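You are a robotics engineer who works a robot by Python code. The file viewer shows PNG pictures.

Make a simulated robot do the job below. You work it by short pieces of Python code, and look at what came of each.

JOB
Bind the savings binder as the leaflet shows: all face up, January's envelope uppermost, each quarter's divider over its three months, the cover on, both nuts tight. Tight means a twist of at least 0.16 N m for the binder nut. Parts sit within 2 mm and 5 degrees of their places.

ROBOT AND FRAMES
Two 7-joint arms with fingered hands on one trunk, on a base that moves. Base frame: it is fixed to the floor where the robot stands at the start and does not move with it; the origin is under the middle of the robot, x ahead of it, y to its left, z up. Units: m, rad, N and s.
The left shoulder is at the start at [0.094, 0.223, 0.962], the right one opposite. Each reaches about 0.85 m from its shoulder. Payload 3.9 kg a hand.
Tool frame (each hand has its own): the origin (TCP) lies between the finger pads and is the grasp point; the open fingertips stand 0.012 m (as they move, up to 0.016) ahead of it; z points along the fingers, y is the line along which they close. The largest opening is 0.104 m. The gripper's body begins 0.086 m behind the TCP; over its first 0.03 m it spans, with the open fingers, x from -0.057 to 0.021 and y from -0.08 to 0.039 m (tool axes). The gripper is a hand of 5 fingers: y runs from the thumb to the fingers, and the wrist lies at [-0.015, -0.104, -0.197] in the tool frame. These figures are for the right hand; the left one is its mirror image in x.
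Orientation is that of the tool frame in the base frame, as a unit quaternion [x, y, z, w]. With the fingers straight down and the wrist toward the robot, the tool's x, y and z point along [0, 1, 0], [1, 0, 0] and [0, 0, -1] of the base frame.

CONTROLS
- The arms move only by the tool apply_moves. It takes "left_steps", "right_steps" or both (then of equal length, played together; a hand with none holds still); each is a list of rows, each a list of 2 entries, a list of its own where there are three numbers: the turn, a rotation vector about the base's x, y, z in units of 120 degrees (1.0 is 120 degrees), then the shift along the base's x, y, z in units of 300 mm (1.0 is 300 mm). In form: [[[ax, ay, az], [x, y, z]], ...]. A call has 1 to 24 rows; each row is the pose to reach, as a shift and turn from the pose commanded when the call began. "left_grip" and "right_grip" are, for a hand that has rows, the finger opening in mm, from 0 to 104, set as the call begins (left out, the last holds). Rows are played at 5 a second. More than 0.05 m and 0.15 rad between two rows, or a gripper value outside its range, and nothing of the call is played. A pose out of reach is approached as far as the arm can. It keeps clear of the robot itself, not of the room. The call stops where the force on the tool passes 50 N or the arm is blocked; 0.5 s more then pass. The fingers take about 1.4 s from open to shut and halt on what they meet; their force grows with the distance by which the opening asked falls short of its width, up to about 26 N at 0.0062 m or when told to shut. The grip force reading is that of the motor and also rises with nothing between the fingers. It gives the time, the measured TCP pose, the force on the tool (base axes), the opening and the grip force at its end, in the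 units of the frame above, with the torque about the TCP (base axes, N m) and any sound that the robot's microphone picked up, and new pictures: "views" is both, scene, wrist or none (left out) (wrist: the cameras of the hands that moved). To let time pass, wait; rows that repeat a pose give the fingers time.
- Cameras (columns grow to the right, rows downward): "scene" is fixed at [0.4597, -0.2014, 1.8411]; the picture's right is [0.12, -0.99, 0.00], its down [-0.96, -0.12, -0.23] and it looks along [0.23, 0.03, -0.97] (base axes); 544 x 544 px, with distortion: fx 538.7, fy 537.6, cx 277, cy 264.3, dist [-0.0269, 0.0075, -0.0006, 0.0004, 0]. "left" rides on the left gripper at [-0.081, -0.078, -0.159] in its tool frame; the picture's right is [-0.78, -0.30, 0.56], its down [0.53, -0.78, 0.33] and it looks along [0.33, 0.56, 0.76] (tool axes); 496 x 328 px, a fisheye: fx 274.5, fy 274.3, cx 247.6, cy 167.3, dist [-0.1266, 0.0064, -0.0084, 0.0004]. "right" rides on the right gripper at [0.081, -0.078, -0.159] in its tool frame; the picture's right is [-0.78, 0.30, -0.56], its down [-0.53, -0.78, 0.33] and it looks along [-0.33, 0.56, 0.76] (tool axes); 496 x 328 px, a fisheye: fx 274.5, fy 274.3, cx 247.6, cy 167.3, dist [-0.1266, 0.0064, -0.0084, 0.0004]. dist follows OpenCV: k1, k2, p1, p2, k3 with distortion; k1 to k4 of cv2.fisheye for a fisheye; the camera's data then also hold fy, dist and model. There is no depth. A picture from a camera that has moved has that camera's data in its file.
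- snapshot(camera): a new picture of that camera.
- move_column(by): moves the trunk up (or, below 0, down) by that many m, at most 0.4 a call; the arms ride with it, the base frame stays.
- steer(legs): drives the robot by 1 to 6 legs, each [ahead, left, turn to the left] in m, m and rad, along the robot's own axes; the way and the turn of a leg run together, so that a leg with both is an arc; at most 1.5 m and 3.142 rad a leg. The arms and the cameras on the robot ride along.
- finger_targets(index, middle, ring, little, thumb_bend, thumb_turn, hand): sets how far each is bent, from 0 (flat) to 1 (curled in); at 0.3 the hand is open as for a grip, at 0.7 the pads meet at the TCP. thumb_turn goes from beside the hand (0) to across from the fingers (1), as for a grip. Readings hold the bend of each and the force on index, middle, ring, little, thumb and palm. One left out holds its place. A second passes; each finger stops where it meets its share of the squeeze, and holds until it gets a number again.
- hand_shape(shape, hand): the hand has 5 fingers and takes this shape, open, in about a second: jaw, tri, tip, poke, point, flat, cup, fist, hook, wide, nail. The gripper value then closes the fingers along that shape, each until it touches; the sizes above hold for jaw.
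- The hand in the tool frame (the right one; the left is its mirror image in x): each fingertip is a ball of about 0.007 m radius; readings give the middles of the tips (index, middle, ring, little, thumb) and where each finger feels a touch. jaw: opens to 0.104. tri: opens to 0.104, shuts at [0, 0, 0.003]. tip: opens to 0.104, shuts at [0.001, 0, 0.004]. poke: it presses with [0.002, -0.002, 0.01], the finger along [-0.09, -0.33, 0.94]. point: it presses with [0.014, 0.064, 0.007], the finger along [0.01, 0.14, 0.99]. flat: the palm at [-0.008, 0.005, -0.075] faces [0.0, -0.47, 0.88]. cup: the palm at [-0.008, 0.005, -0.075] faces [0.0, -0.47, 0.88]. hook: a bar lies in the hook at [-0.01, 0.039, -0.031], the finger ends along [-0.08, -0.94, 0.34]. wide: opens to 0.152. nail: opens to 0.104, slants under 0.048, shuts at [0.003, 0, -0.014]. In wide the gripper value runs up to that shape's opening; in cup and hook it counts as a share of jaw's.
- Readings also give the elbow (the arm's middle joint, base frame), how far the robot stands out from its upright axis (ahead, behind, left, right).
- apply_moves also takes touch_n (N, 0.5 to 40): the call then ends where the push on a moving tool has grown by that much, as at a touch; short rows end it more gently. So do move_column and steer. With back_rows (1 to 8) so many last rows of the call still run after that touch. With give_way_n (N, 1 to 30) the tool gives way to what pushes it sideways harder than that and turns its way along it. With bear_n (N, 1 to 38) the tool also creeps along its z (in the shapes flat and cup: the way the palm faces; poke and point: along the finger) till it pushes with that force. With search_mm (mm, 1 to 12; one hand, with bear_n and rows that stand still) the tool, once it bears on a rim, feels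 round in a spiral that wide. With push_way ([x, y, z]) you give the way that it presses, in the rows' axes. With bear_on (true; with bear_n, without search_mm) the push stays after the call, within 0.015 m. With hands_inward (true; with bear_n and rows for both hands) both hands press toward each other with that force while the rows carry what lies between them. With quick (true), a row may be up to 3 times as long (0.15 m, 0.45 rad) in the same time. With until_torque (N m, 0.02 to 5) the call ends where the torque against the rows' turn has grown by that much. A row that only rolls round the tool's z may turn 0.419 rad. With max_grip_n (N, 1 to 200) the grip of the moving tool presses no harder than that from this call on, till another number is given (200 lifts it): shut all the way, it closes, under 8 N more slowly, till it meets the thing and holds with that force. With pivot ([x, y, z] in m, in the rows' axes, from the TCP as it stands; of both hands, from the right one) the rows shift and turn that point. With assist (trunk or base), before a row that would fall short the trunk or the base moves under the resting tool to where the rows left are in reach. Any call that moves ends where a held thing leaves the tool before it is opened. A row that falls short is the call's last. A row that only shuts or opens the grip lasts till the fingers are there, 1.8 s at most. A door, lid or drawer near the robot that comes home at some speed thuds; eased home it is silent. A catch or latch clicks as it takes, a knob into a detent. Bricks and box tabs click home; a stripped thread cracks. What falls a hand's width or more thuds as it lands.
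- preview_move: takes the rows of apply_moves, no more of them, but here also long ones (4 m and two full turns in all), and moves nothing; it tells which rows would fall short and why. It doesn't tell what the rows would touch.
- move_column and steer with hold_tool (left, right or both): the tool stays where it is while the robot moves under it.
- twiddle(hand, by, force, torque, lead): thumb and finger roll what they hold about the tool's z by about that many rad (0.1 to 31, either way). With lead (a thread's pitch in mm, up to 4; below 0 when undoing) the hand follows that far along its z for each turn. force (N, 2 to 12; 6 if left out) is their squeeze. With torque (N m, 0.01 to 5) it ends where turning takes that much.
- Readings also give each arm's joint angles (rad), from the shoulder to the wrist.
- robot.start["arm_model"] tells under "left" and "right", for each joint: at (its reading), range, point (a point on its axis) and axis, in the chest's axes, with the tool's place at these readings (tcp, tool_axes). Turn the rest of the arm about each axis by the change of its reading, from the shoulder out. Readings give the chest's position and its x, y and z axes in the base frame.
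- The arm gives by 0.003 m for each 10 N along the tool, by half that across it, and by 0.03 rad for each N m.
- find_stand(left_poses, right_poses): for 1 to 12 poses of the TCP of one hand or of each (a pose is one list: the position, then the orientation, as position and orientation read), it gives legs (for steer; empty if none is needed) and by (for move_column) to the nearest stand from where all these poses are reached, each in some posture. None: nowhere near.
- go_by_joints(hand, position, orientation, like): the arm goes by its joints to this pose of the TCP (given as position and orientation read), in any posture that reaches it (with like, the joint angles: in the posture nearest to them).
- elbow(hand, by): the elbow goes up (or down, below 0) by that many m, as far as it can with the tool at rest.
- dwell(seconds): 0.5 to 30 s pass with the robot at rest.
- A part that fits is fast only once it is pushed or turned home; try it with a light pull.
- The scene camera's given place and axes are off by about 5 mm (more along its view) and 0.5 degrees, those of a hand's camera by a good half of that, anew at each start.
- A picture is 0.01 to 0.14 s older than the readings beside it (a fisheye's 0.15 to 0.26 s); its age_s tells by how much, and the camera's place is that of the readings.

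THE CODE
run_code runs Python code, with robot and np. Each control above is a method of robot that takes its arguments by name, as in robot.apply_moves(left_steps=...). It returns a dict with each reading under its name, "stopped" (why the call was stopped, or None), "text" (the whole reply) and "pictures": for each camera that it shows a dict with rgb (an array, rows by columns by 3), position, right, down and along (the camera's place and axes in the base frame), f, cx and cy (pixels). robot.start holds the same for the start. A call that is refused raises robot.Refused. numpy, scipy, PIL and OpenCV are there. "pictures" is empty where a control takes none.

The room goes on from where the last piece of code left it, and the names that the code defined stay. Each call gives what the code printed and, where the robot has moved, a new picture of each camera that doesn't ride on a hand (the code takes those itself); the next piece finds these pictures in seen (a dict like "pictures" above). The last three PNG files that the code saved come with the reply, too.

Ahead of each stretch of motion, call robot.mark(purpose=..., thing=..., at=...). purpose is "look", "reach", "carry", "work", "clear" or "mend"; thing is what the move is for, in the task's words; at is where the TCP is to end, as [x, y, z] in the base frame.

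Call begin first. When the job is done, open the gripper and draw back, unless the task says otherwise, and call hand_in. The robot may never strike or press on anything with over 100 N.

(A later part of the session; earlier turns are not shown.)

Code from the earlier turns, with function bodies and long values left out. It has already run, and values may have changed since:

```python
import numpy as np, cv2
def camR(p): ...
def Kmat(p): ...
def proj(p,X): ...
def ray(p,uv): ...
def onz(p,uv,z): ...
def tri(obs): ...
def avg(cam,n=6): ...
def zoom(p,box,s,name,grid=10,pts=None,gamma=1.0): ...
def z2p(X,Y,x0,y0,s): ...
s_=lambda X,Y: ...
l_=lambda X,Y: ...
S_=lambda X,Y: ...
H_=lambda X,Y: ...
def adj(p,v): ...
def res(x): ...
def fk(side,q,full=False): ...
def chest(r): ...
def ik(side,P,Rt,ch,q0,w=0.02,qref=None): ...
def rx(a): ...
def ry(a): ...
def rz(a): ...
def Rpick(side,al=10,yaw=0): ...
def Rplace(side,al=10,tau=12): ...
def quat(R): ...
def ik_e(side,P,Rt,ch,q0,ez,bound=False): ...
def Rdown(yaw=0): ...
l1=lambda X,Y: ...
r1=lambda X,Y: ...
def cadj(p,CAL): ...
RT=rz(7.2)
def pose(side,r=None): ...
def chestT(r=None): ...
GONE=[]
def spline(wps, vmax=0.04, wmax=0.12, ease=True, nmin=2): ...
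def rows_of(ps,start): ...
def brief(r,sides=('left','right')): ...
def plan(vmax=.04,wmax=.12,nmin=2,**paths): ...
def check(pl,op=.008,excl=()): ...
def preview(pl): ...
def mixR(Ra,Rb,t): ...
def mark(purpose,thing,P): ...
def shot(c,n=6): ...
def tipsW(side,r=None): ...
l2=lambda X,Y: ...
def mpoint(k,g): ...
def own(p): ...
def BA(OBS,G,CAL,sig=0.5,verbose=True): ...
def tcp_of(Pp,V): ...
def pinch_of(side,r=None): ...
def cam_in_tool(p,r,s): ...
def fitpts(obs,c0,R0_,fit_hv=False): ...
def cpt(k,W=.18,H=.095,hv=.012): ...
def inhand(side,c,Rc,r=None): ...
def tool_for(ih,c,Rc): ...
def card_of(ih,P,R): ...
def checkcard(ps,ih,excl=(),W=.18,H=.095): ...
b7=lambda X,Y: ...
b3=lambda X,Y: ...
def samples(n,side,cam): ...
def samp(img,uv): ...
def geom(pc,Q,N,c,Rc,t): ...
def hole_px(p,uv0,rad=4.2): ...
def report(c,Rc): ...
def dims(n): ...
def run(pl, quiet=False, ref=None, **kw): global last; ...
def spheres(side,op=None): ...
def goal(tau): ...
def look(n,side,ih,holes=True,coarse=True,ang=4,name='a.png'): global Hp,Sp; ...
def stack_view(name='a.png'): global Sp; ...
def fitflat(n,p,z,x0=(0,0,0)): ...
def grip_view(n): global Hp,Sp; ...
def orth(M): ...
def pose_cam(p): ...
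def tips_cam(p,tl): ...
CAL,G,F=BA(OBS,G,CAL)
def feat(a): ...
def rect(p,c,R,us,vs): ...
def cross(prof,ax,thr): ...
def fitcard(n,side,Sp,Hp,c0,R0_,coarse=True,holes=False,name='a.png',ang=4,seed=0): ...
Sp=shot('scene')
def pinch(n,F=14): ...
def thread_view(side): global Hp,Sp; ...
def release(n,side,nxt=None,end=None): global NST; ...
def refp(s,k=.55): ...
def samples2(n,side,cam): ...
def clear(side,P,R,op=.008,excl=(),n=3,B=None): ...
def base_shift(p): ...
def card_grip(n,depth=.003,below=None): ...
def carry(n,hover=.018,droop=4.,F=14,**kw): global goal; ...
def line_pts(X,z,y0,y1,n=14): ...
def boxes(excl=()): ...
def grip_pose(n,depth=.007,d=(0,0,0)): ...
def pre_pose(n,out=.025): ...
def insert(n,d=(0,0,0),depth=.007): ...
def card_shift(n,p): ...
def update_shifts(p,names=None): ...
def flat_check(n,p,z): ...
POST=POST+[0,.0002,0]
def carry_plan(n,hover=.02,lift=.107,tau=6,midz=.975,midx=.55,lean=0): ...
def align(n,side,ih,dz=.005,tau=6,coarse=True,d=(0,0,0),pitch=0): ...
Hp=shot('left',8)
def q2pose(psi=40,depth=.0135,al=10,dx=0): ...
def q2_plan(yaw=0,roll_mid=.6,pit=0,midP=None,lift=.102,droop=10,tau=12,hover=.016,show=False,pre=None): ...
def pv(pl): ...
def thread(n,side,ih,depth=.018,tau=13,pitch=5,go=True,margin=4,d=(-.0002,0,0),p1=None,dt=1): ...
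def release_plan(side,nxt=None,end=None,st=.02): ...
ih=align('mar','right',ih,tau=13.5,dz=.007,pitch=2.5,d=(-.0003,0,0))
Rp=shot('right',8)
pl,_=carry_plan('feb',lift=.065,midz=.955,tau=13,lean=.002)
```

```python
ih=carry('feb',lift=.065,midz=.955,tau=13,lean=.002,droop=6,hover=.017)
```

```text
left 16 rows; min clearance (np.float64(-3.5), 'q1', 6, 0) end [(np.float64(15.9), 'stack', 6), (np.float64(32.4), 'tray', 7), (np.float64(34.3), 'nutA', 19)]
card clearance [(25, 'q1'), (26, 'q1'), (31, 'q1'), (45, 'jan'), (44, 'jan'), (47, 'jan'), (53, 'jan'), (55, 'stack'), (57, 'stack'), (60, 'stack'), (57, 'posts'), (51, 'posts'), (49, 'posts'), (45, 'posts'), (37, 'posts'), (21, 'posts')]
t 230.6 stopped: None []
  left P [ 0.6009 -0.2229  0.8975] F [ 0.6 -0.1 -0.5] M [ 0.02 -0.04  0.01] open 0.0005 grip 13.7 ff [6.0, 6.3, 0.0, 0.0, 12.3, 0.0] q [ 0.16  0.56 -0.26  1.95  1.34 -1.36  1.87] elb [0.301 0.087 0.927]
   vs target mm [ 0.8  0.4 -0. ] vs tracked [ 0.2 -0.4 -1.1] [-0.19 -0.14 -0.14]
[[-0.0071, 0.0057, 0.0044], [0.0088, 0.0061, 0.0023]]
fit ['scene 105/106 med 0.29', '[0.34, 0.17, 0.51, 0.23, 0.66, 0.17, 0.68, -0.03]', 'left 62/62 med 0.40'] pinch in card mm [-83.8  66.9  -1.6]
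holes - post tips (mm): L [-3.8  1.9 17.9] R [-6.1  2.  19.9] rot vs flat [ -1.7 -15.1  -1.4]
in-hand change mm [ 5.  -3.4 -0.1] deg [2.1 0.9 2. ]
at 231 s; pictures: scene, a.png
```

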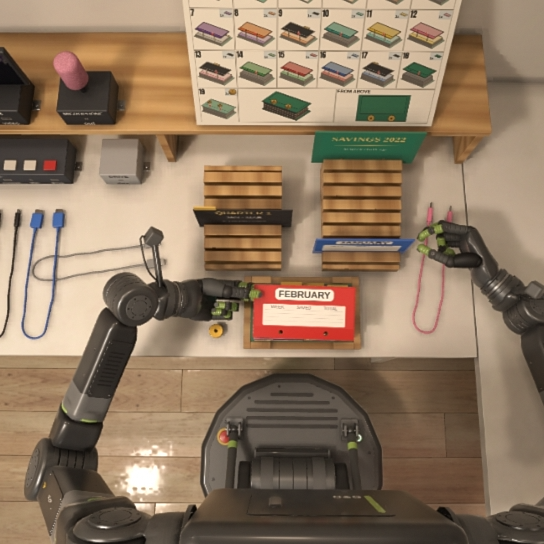

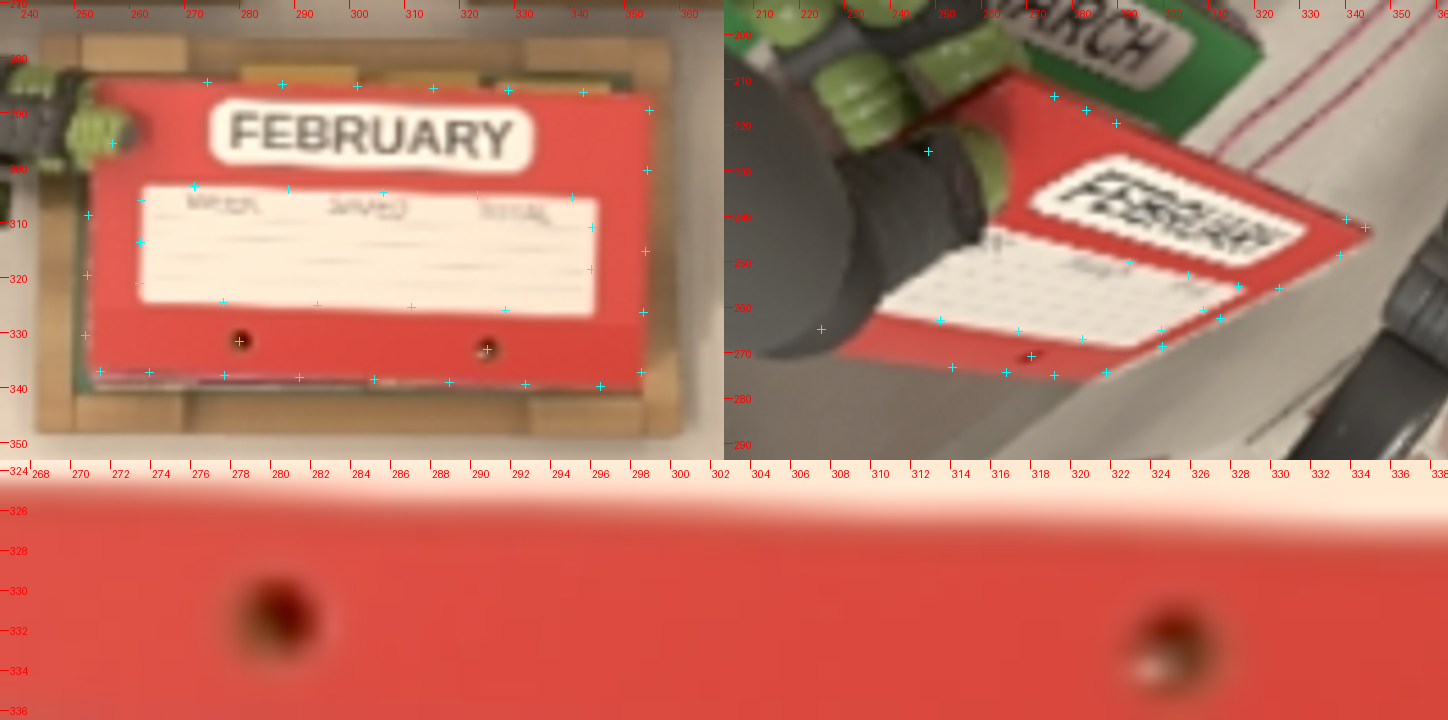

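```python
for tau,p_,dz in ((13,2,.006),(14,3,.007),(18,6,-.008),(19,7,-.010)):
    print(tau,p_,dz,clear('left',*tool_for(ih,POST+[0,0,dz],rx(p_)@goal(tau)),n=2))
ih=align('feb','left',ih,tau=13.5,dz=.0075,pitch=2.5,d=(-.0002,0,0))
```

```text
13 2 0.006 [(np.float64(6.8), 'stack', 6), (np.float64(24.5), 'tray', 7)]
14 3 0.007 [(np.float64(10.5), 'stack', 6), (np.float64(28.8), 'tray', 7)]
18 6 -0.008 [(np.float64(5.3), 'stack', 6), (np.float64(25.0), 'tray', 7)]
19 7 -0.01 [(np.float64(6.0), 'stack', 6), (np.float64(26.3), 'tray', 7)]
left 3 rows; min clearance (np.float64(9.6), 'stack', 6, 2) end [(np.float64(9.6), 'stack', 6), (np.float64(27.6), 'tray', 7), (np.float64(34.3), 'nutA', 19)]
t 231.5 stopped: None []
  left P [ 0.605  -0.2228  0.8912] F [-0.2 -0.2 -0.8] M [-0.01  0.03  0.  ] open 0.0019 grip 14.1 ff [6.5, 5.5, 0.0, 0.1, 11.9, 0.1] q [ 0.18  0.56 -0.3   1.96  1.27 -1.38  1.96] elb [0.309 0.086 0.933]
   vs target mm [1.4 1.1 1.1] vs tracked [ 1.   0.9 -0.5] [-0.29  0.01  0.03]
[[-0.0075, 0.0057, 0.003], [0.0088, 0.0061, 0.0023]]
fit ['scene 106/106 med 0.27', '[0.4, 0.24, 0.44, 0.05, 0.64, 0.22, 0.74, 0.28]', 'left 62/62 med 0.27'] pinch in card mm [-84.   67.2  -1.8]
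holes - post tips (mm): L [ 3.6 -1.3  7.3] R [ 5.5 -1.2  4.1] rot vs flat [  2.5 -14.5   1. ]
in-hand change mm [-2.5  3.6  2.4] deg [-0.2 -1.2  1. ]
at 231 s; pictures: scene, a.png
```

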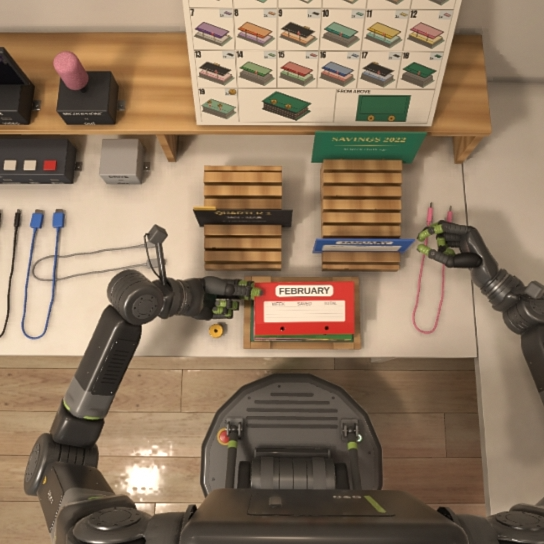

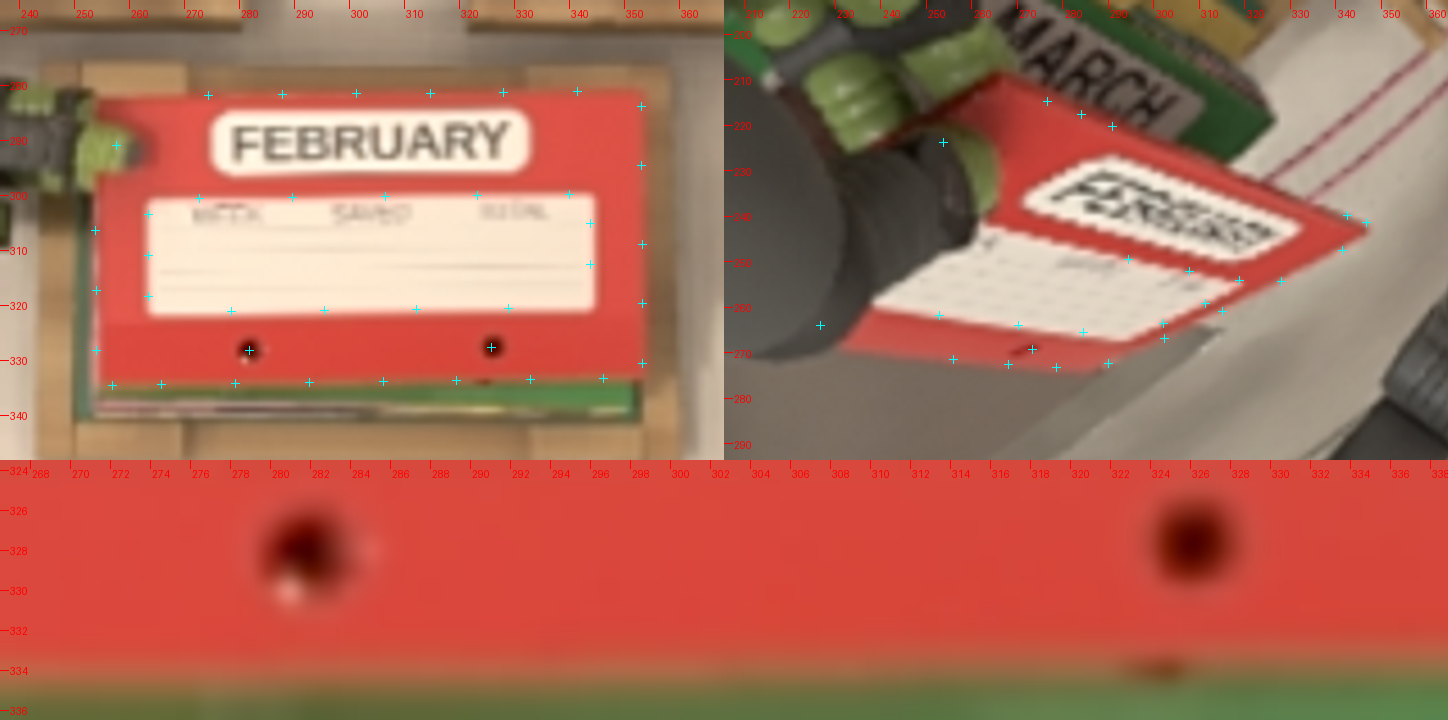

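```python
ih=align('feb','left',ih,tau=14,dz=.007,pitch=2.5,d=(-.0002,0,0))
```

```text
left 2 rows; min clearance (np.float64(11.4), 'stack', 6, 0) end [(np.float64(11.9), 'stack', 6), (np.float64(29.8), 'tray', 7), (np.float64(36.8), 'nutA', 19)]
t 232.1 stopped: None []
  left P [ 0.6025 -0.2235  0.8923] F [-0.2  0.2 -0.5] M [ 0.02 -0.02  0.04] open 0.002 grip 13.4 ff [6.0, 5.7, 0.1, 0.0, 11.5, 0.1] q [ 0.2   0.56 -0.3   1.95  1.29 -1.4   1.95] elb [0.315 0.086 0.933]
   vs target mm [ 0.2 -0.4  0.1] vs tracked [ 0.2 -0.  -1.2] [-0.35  0.22  0.06]
[[-0.0075, 0.0057, 0.003], [0.0088, 0.0061, 0.0023]]
fit ['scene 106/106 med 0.28', '[0.46, 0.17, 0.5, 0.11, 0.55, 0.27, 0.68, 0.15]', 'left 62/62 med 0.36'] pinch in card mm [-82.8  67.1  -2.1]
holes - post tips (mm): L [ 1.8 -1.4  9.1] R [ 4.1 -1.2  5.6] rot vs flat [  2.8 -15.5   1.3]
in-hand change mm [-3.   0.6  0.7] deg [-0.6 -1.6  1.5]
at 232 s; pictures: scene, a.png
```

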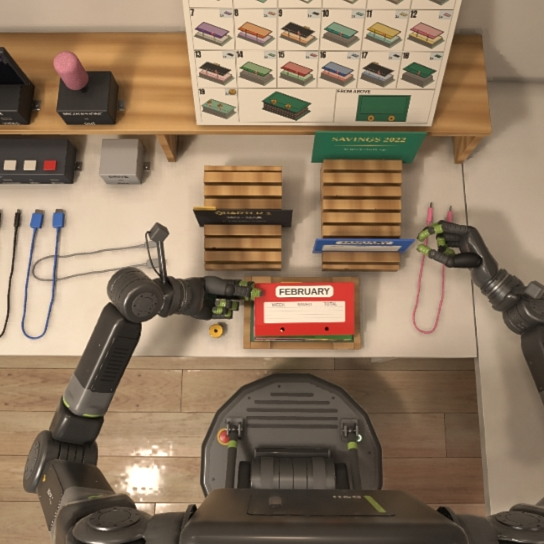

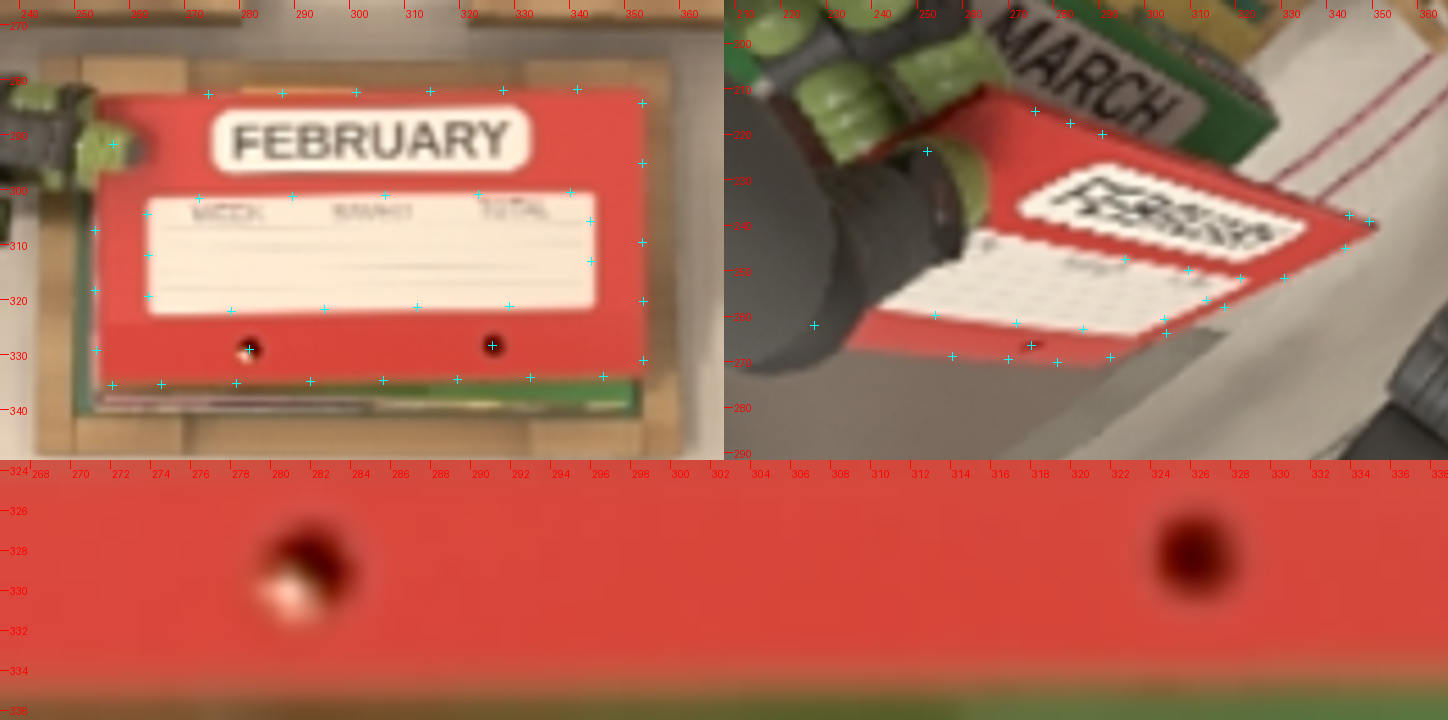

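```python
ih=align('feb','left',ih,tau=14.5,dz=.008,pitch=2,d=(-.0002,0,0))
```

```text
left 2 rows; min clearance (np.float64(10.4), 'stack', 6, 1) end [(np.float64(10.4), 'stack', 6), (np.float64(28.1), 'tray', 7), (np.float64(35.8), 'nutA', 19)]
t 232.8 stopped: None []
  left P [ 0.6015 -0.2245  0.8904] F [-0.2  0.2  0.3] M [ 0.   -0.05  0.01] open 0.0015 grip 13.4 ff [5.6, 6.1, 0.0, 0.0, 11.4, 0.0] q [ 0.21  0.56 -0.3   1.92  1.32 -1.42  1.92] elb [0.317 0.084 0.936]
   vs target mm [-0.5 -0.6 -0.6] vs tracked [-0.9 -0.7 -2.2] [-0.38 -0.18 -0.12]
[[-0.0075, 0.0057, 0.003], [0.0088, 0.0061, 0.0023]]
fit ['scene 106/106 med 0.36', '[0.38, 0.39, 0.4, 0.09, 0.68, 0.08, 0.64, 0.25]', 'left 62/62 med 0.32'] pinch in card mm [-83.4  67.3  -2. ]
holes - post tips (mm): L [-1.2  0.7  6.7] R [-1.9  0.8  1.6] rot vs flat [  3.5 -15.2  -1. ]
in-hand change mm [ 1.3  2.7 -0.9] deg [-1.6  0.7  0.1]
at 233 s; pictures: scene, a.png
```

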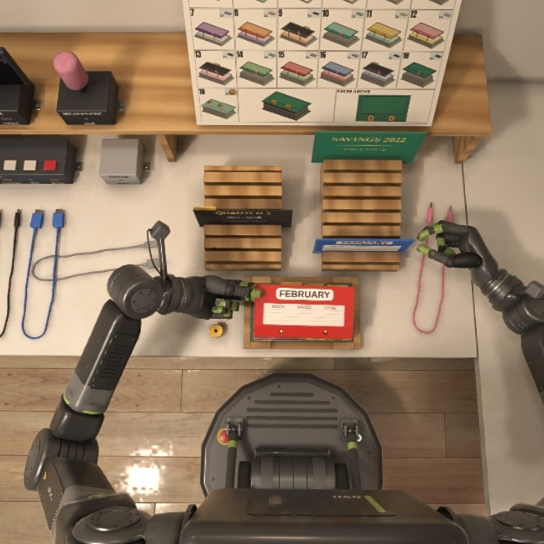

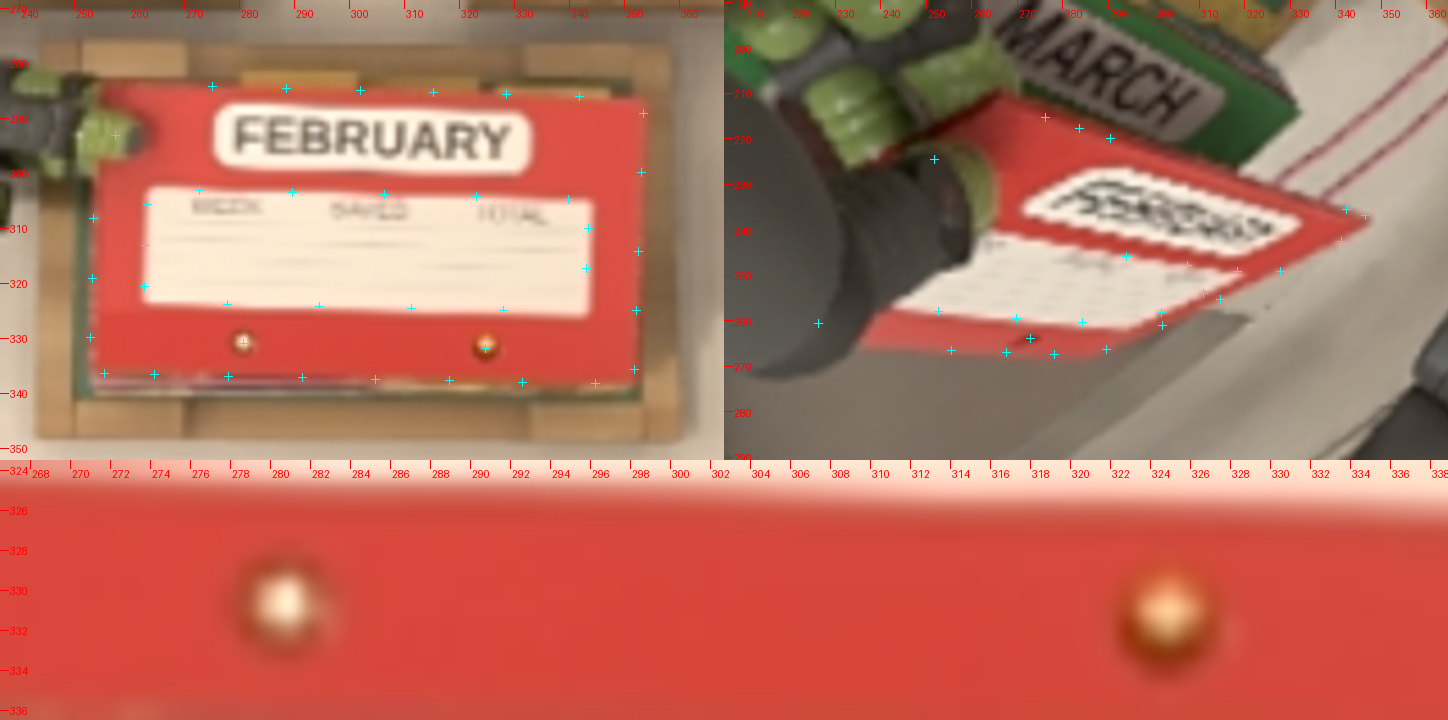

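```python
thread('feb','left',ih,depth=.011,tau=19,pitch=6.5,margin=3,p1=4,dt=1.5)
```

```text
left 4 rows; min clearance (np.float64(3.7), 'stack', 6, 3) end [(np.float64(3.7), 'stack', 6), (np.float64(22.9), 'tray', 7), (np.float64(31.5), 'nutA', 19)]
depth 0.011 [[-0.2, 0.0, 3.7], [-0.2, 0.0, -1.5], [-0.2, 0.0, -6.6], [-0.2, -0.0, -11.0]]
t 233.9 stopped: None []
  left P [ 0.6001 -0.2252  0.8834] F [-0.8  0.3  0.5] M [-0.02 -0.01  0.01] open 0.0015 grip 13.8 ff [5.7, 5.8, 0.1, 0.1, 11.5, 0.0] q [ 0.2   0.57 -0.32  1.96  1.24 -1.38  1.92] elb [0.311 0.087 0.927]
   vs target mm [-0.8  1.  -0.5] vs tracked [-1.7  0.4 -2.7] [-0.36  0.21  0.15]
[[-0.0075, 0.0057, 0.003], [0.0088, 0.0061, 0.0023]]
at 234 s; pictures: scene, a.png
```

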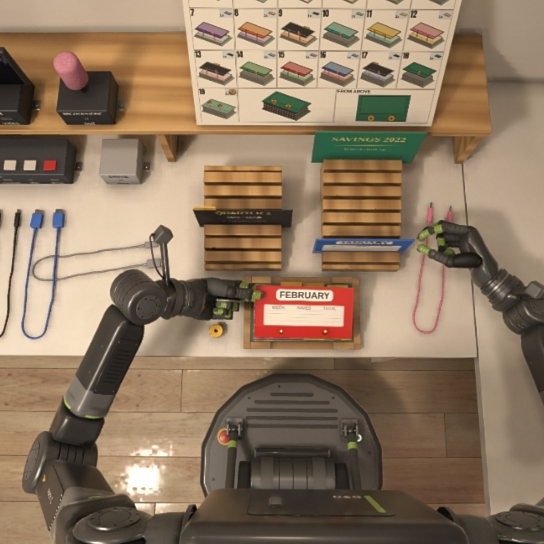

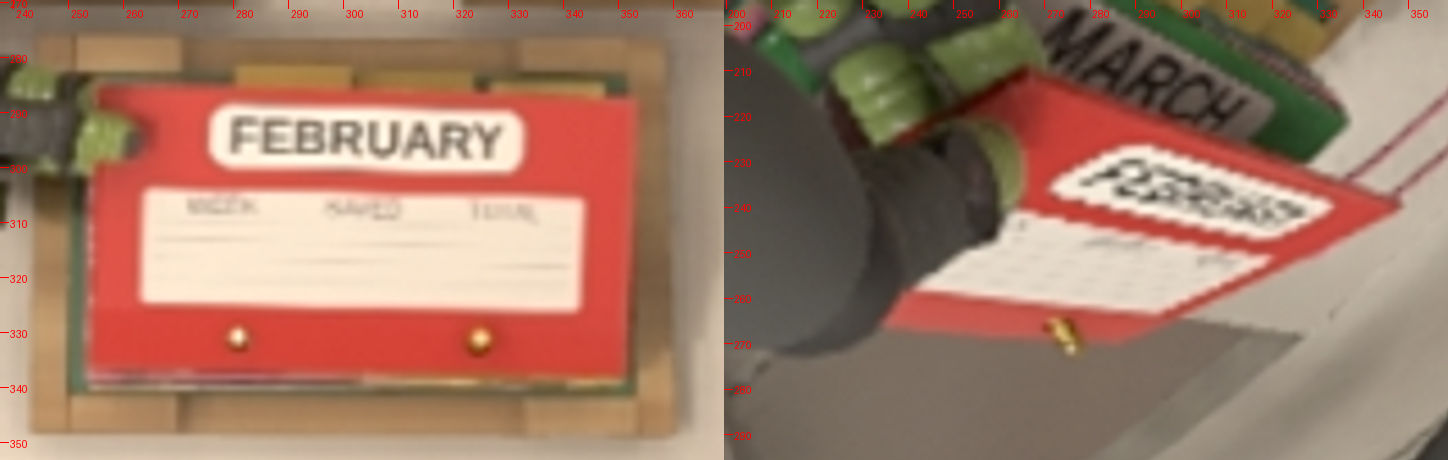

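```python
ih2=look('feb','left',ih,coarse=False);update_shifts(Sp,['q1','jan'])
```

```text
fit ['scene 106/106 med 0.26', '[0.54, 0.18, 0.05, 0.01, 0.8, 0.1, 0.62, 0.66]', 'left 62/62 med 0.36'] pinch in card mm [-83.6  68.   -1.4]
holes - post tips (mm): L [-0.2 -0.5 -6.7] R [ -0.   -0.1 -14.6] rot vs flat [  5.6 -18.6  -0.8]
in-hand change mm [-0.9 -0.4  0.9] deg [ 0.9 -0.1  0.1]
q1 q 0.75 lean 1.5 slide -4.0; jan q 0.82 lean -0.0 slide 4.0;
at 234 s; pictures: a.png
```

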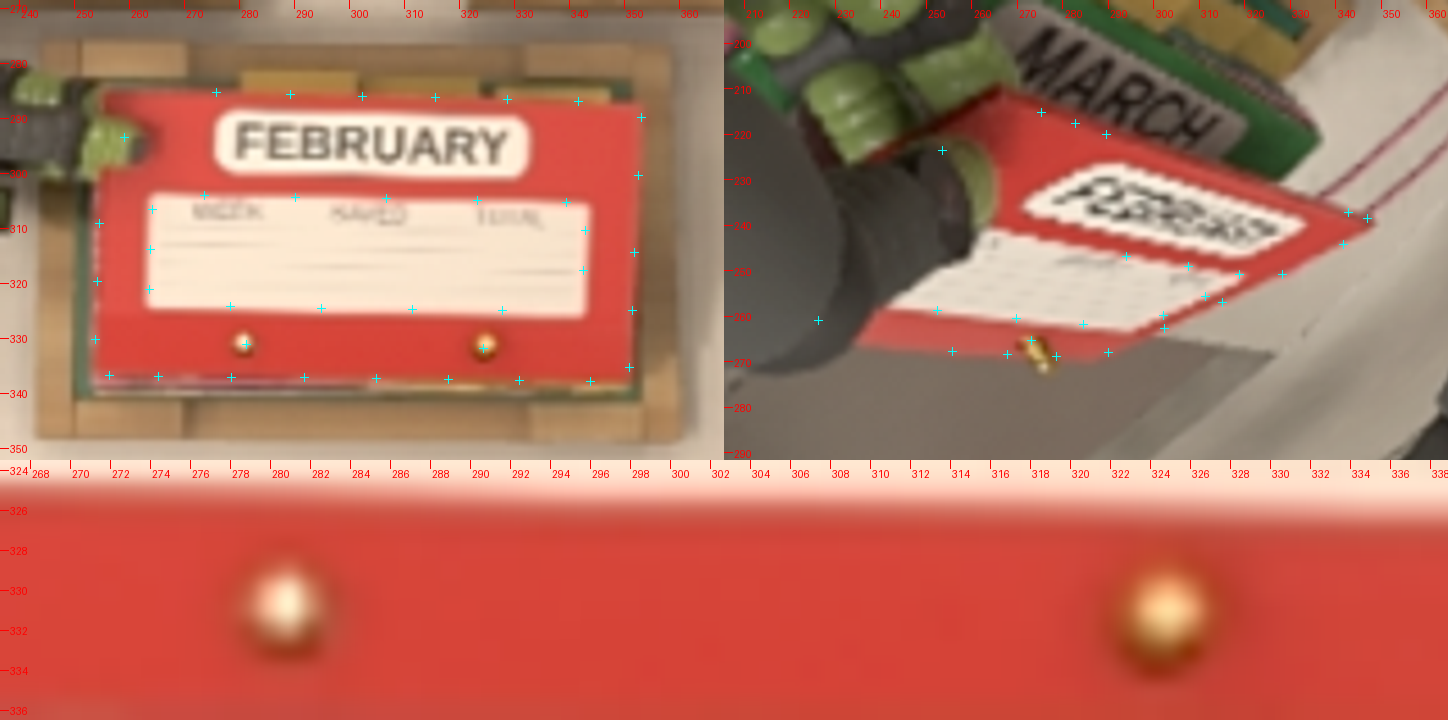

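```python
ST=.02
release('feb','left','q1')
flat_check('feb',Sp,.8435)
grip_view('jan')
```

```text
left 16 rows; min clearance (np.float64(3.8), 'stack', 6, 0) end [(np.float64(8.5), 'q1', 20), (np.float64(47.4), 'table', 28), (np.float64(47.8), 'nutB', 28)]
every row is in reach
t 238.1 stopped: None []
  left P [ 0.7491 -0.0866  0.9063] F [-0.7 -0.7 -0.2] M [-0.   -0.01  0.02] open 0.0083 grip 0.1 ff [0.1, 0.0, 0.0, 0.0, 0.0, 0.0] q [ 0.22  0.34  0.15  1.38  1.75 -1.    0.05] elb [0.322 0.029 0.907]
   vs target mm [ 3.7 -0.5 -0.2] vs tracked [ 2.  -0.1 -2.9] [ 0.22  0.04 -0.13]
[[-0.0095, 0.0097, 0.0039], [0.009, 0.0097, 0.0034], [0.0251, -0.0068, -0.0555], [0.0365, -0.0079, -0.0617], [0.0004, -0.0115, 0.0037]]
feb centre off mm [0.2 0.4] yaw 0.34 bloom 0.45
cam in tool [ 0.0813 -0.0786 -0.1583]
box 392 204
at 238 s; pictures: scene, a.png, b.png
```

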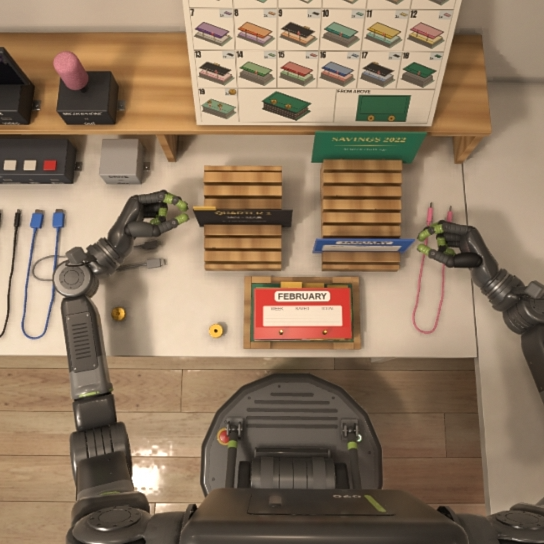

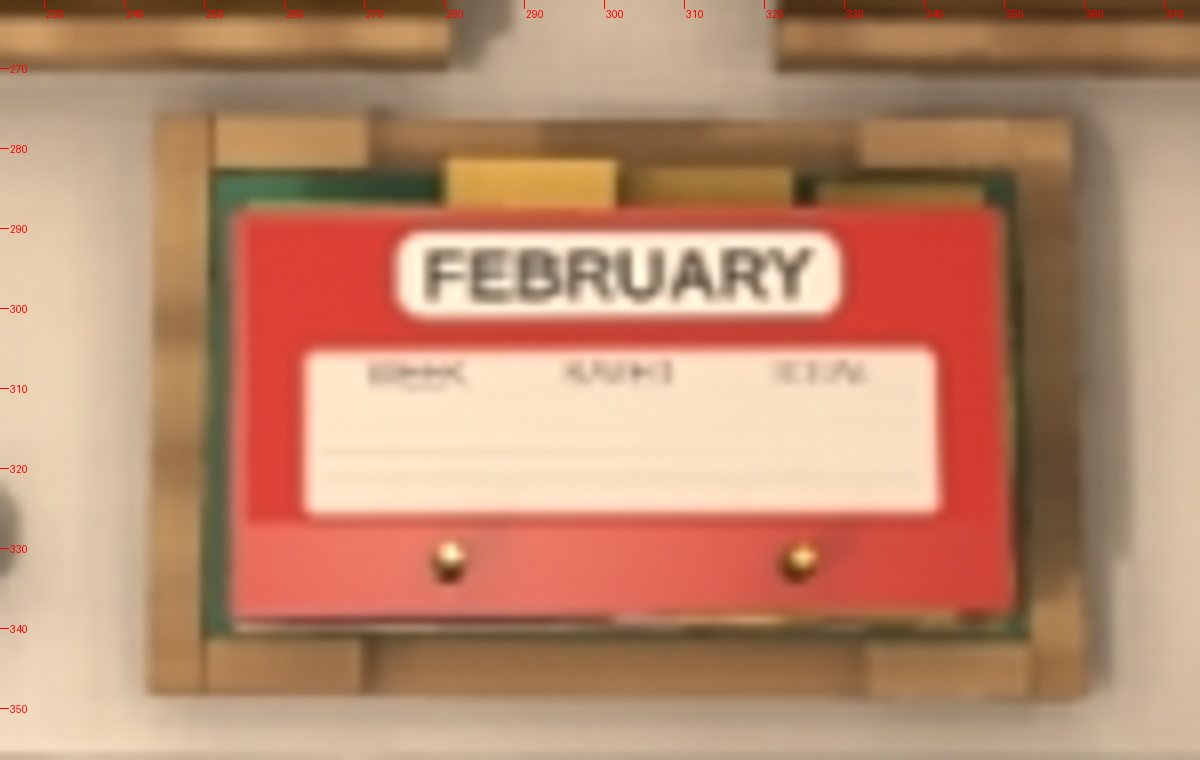

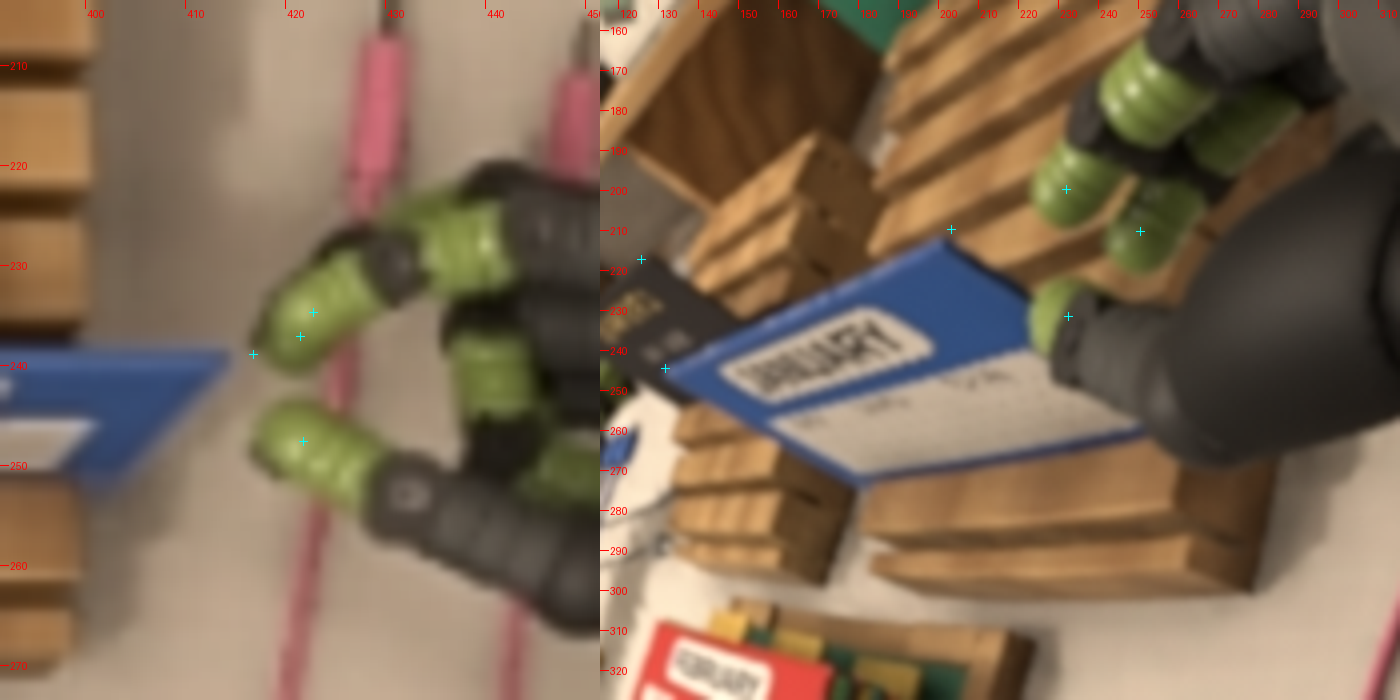

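```python
insert('jan',depth=.008,d=(-.0004,0,0));r=pinch('jan',14);grip_view('jan')
ff=r['right_finger forces']
pl,_=carry_plan('jan',lift=.065,midz=.95,tau=13);GONE.remove('jan');t=pv(pl);print(t)
if min(ff[0],ff[1])>4 and ff[4]>10 and 'every' in t:
    ih=carry('jan',lift=.065,midz=.95,tau=13,droop=6,hover=.018)
```

```text
t 239.3 stopped: None []
  right P [ 0.6953 -0.5034  0.8911] F [-0.1 -0.6 -0.2] M [-0.03 -0.01  0.  ] open 0.0091 grip 0.0 ff [0.1, 0.0, 0.1, 0.0, 0.1, 0.0] q [ 0.1   0.74 -0.36  1.56  2.47 -0.55 -0.3 ] elb [ 0.275 -0.744  0.959]
   vs target mm [-1.6  1.9  0.4] vs tracked [-1.1  1.5  0.4] [ 0.17 -0.1   0.04]
[[0.0087, 0.0099, 0.0043], [-0.0082, 0.0103, 0.0036]]
t 240.3 stopped: None []
  right P [ 0.6953 -0.5038  0.8909] F [-0.2  0.2  0. ] M [-0.   -0.03  0.02] open 0.001 grip 14.0 ff [4.4, 5.5, 0.0, 0.1, 9.8, 0.0] q [ 0.1   0.74 -0.36  1.55  2.47 -0.55 -0.3 ] elb [ 0.275 -0.747  0.962]
   vs target mm [ 0.  -0.4 -0.2] vs tracked [-1.   1.1  0.2] [ 0.18  0.01 -0.08]
[[0.0096, 0.0062, 0.0039], [-0.009, 0.0059, 0.0031], [-0.0245, -0.0067, -0.0585], [-0.0358, -0.0073, -0.0642], [-0.0004, -0.0073, 0.0018]] [[0.0086, 0.0009, 0.0033], [-0.0092, 0.0014, 0.0025], None, None, [-0.0002, -0.0007, 0.0035]] [0.7, 0.7, 0.97, 0.98, 0.71, 1.0]
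cam in tool [ 0.0828 -0.0778 -0.1575]
box 377 206
right 16 rows; min clearance (np.float64(17.2), 'stack', 6, 15) end [(np.float64(17.2), 'stack', 6), (np.float64(38.8), 'tray', 7), (np.float64(48.3), 'table', 7)]
card clearance [(34, 'table'), (57, 'table'), (70, 'q1'), (61, 'stack'), (50, 'stack'), (43, 'stack'), (41, 'stack'), (43, 'stack'), (46, 'stack'), (50, 'stack'), (46, 'posts'), (43, 'posts'), (43, 'posts'), (41, 'posts'), (36, 'posts'), (19, 'posts')]
16 rows: every row is in reach
at 240 s; pictures: scene, b.png
```

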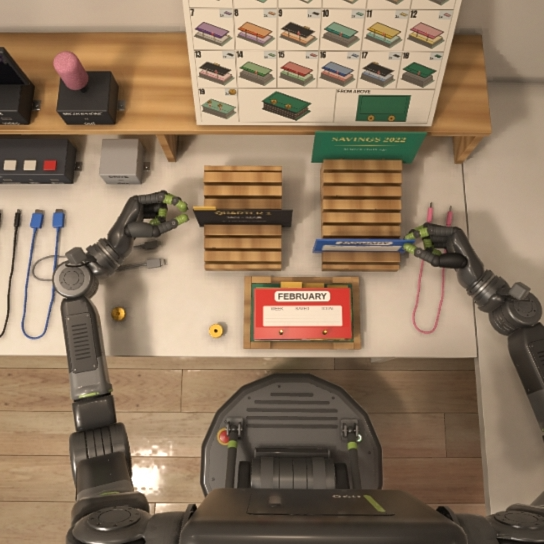

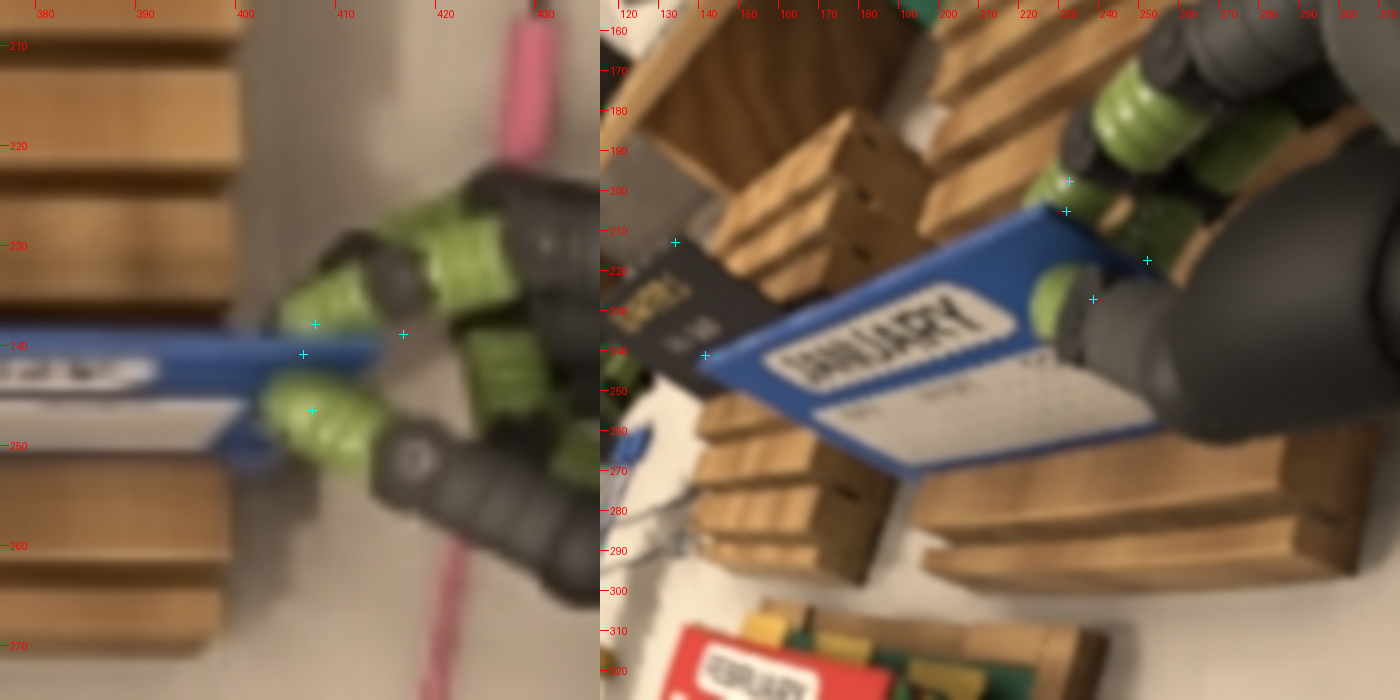

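```python
ih=carry('jan',lift=.065,midz=.95,tau=13,droop=6,hover=.018)
```

```text
right 16 rows; min clearance (np.float64(14.2), 'stack', 6, 15) end [(np.float64(14.2), 'stack', 6), (np.float64(33.3), 'tray', 7), (np.float64(43.2), 'table', 7)]
card clearance [(34, 'table'), (57, 'table'), (70, 'q1'), (61, 'stack'), (51, 'stack'), (45, 'stack'), (44, 'stack'), (47, 'stack'), (49, 'stack'), (53, 'stack'), (50, 'posts'), (48, 'posts'), (48, 'posts'), (45, 'posts'), (38, 'posts'), (22, 'posts')]
t 243.9 stopped: None []
  right P [ 0.5993 -0.395   0.8967] F [-0.3  0.  -1.3] M [-0.03 -0.02  0.  ] open 0.0001 grip 14.7 ff [5.5, 6.6, 0.0, 0.0, 11.9, 0.0] q [ 1.01  1.06 -1.52  1.93  1.93 -0.57  1.79] elb [ 0.386 -0.803  1.107]
   vs target mm [ 0.1 -1.  -1.6] vs tracked [-0.9  0.1 -1.4] [-0.01 -0.24 -0.05]
[[0.0079, 0.0061, 0.0042], [-0.009, 0.0059, 0.0031]]
fit ['scene 106/106 med 0.26', '[0.29, 0.2, 0.13, 0.5, 0.71, 0.23, 0.14, 0.5]', 'right 62/62 med 0.63'] pinch in card mm [80.5 67.4 -1.9]
holes - post tips (mm): L [-1.1 -1.6 21.2] R [-1.3 -1.6 21.4] rot vs flat [ -0.2 -12.5  -0.1]
in-hand change mm [-0.  -4.6  0.4] deg [-0.3  0.3  0.8]
at 244 s; pictures: scene, a.png
```

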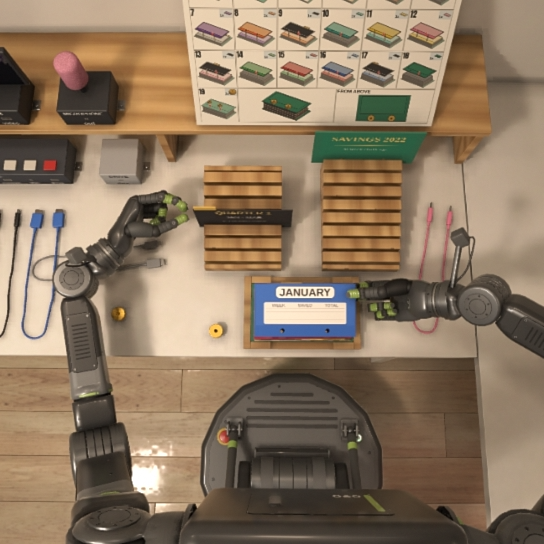

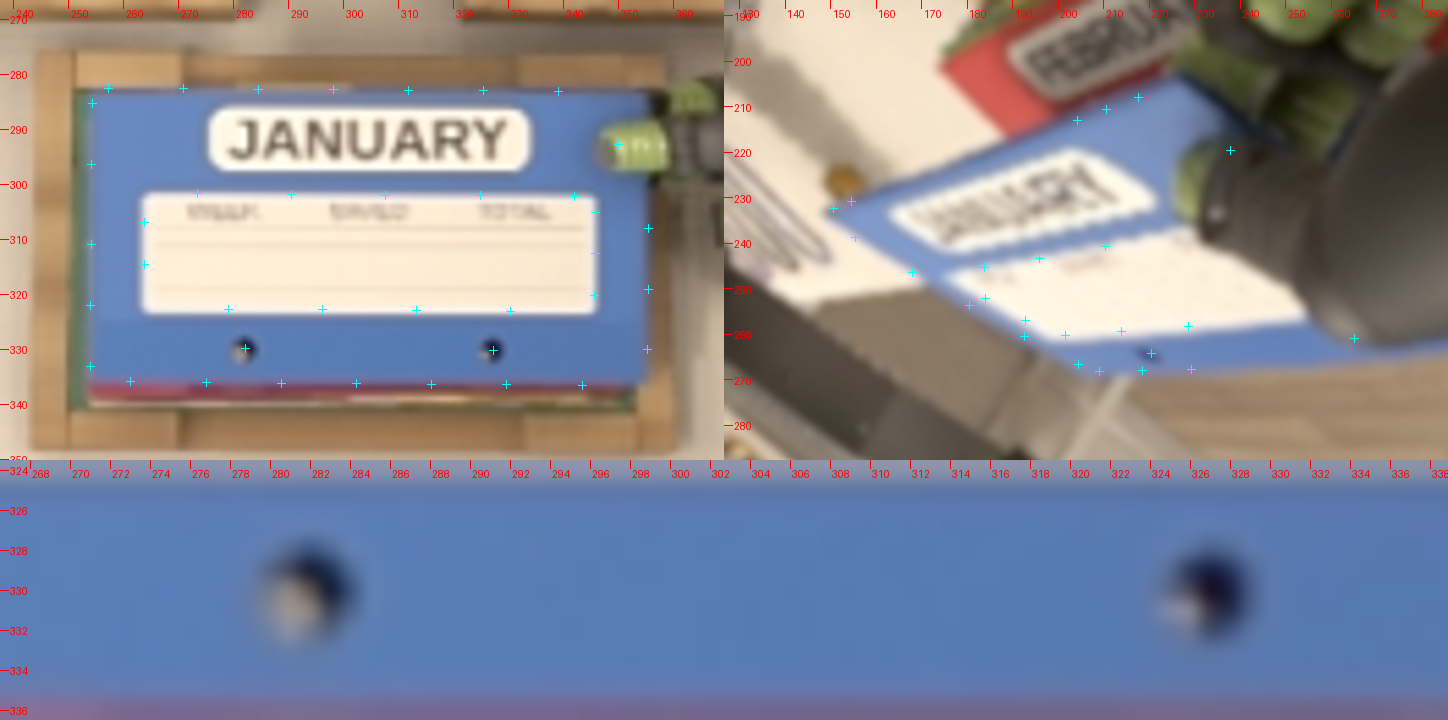

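```python
cn=np.array([POST[0]+.084+.0007,POST[1]+.09,0])
for z in (.840,.8435,.847): print(z,proj(cadj(Hp,CAL),(np.array([[cn[0],cn[1],z]]))@RT.T).round(1))
zoom(Hp,(165,190,205,220),20,'b.png',grid=2)
for tau,p_,dz in ((13,2,.006),(14,3,.007),(18,6,-.008),(19,7,-.010)):
    print(tau,p_,dz,clear('right',*tool_for(ih,POST+[0,0,dz],rx(-p_)@goal(tau)),n=2))
ih=align('jan','right',ih,tau=14,dz=.008,pitch=2.5,d=(-.0002,0,0))
```

```text
0.84 [[173.9 198. ]]
0.8435 [[172.4 199.8]]
0.847 [[170.9 201.5]]
13 2 0.006 [(np.float64(1.0), 'stack', 6), (np.float64(20.7), 'tray', 7)]
14 3 0.007 [(np.float64(4.6), 'stack', 6), (np.float64(25.0), 'tray', 7)]
18 6 -0.008 [(np.float64(-0.6), 'stack', 6), (np.float64(21.1), 'tray', 7)]
19 7 -0.01 [(np.float64(0.0), 'stack', 6), (np.float64(22.4), 'tray', 7)]
right 2 rows; min clearance (np.float64(4.8), 'stack', 6, 1) end [(np.float64(4.8), 'stack', 6), (np.float64(25.0), 'tray', 7), (np.float64(34.7), 'table', 7)]
t 244.8 stopped: None []
  right P [ 0.6018 -0.3924  0.8906] F [ 0.1 -0.  -1. ] M [-0.01 -0.02  0.  ] open 0.0001 grip 14.3 ff [5.5, 6.5, 0.1, 0.0, 12.0, 0.0] q [ 1.03  1.04 -1.55  1.94  1.84 -0.56  1.85] elb [ 0.39  -0.805  1.108]
   vs target mm [1.5 0.2 2.1] vs tracked [0.9 0.1 1.8] [ 0.06  0.18 -0.33]
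[[0.0079, 0.0061, 0.0042], [-0.009, 0.0059, 0.0031]]
fit ['scene 106/106 med 0.26', '[0.16, 0.18, 0.16, 0.26, 0.32, 0.5, 0.46, 0.44]', 'right 62/62 med 0.43'] pinch in card mm [80.  67.4 -1.9]
holes - post tips (mm): L [ 1.5 -0.1  4.7] R [ 1. -0.  9.] rot vs flat [ -3.1 -13.7  -0. ]
in-hand change mm [-1.3  3.7 -0.3] deg [-0.6 -0.  -0.1]
at 245 s; pictures: scene, b.png, a.png
```

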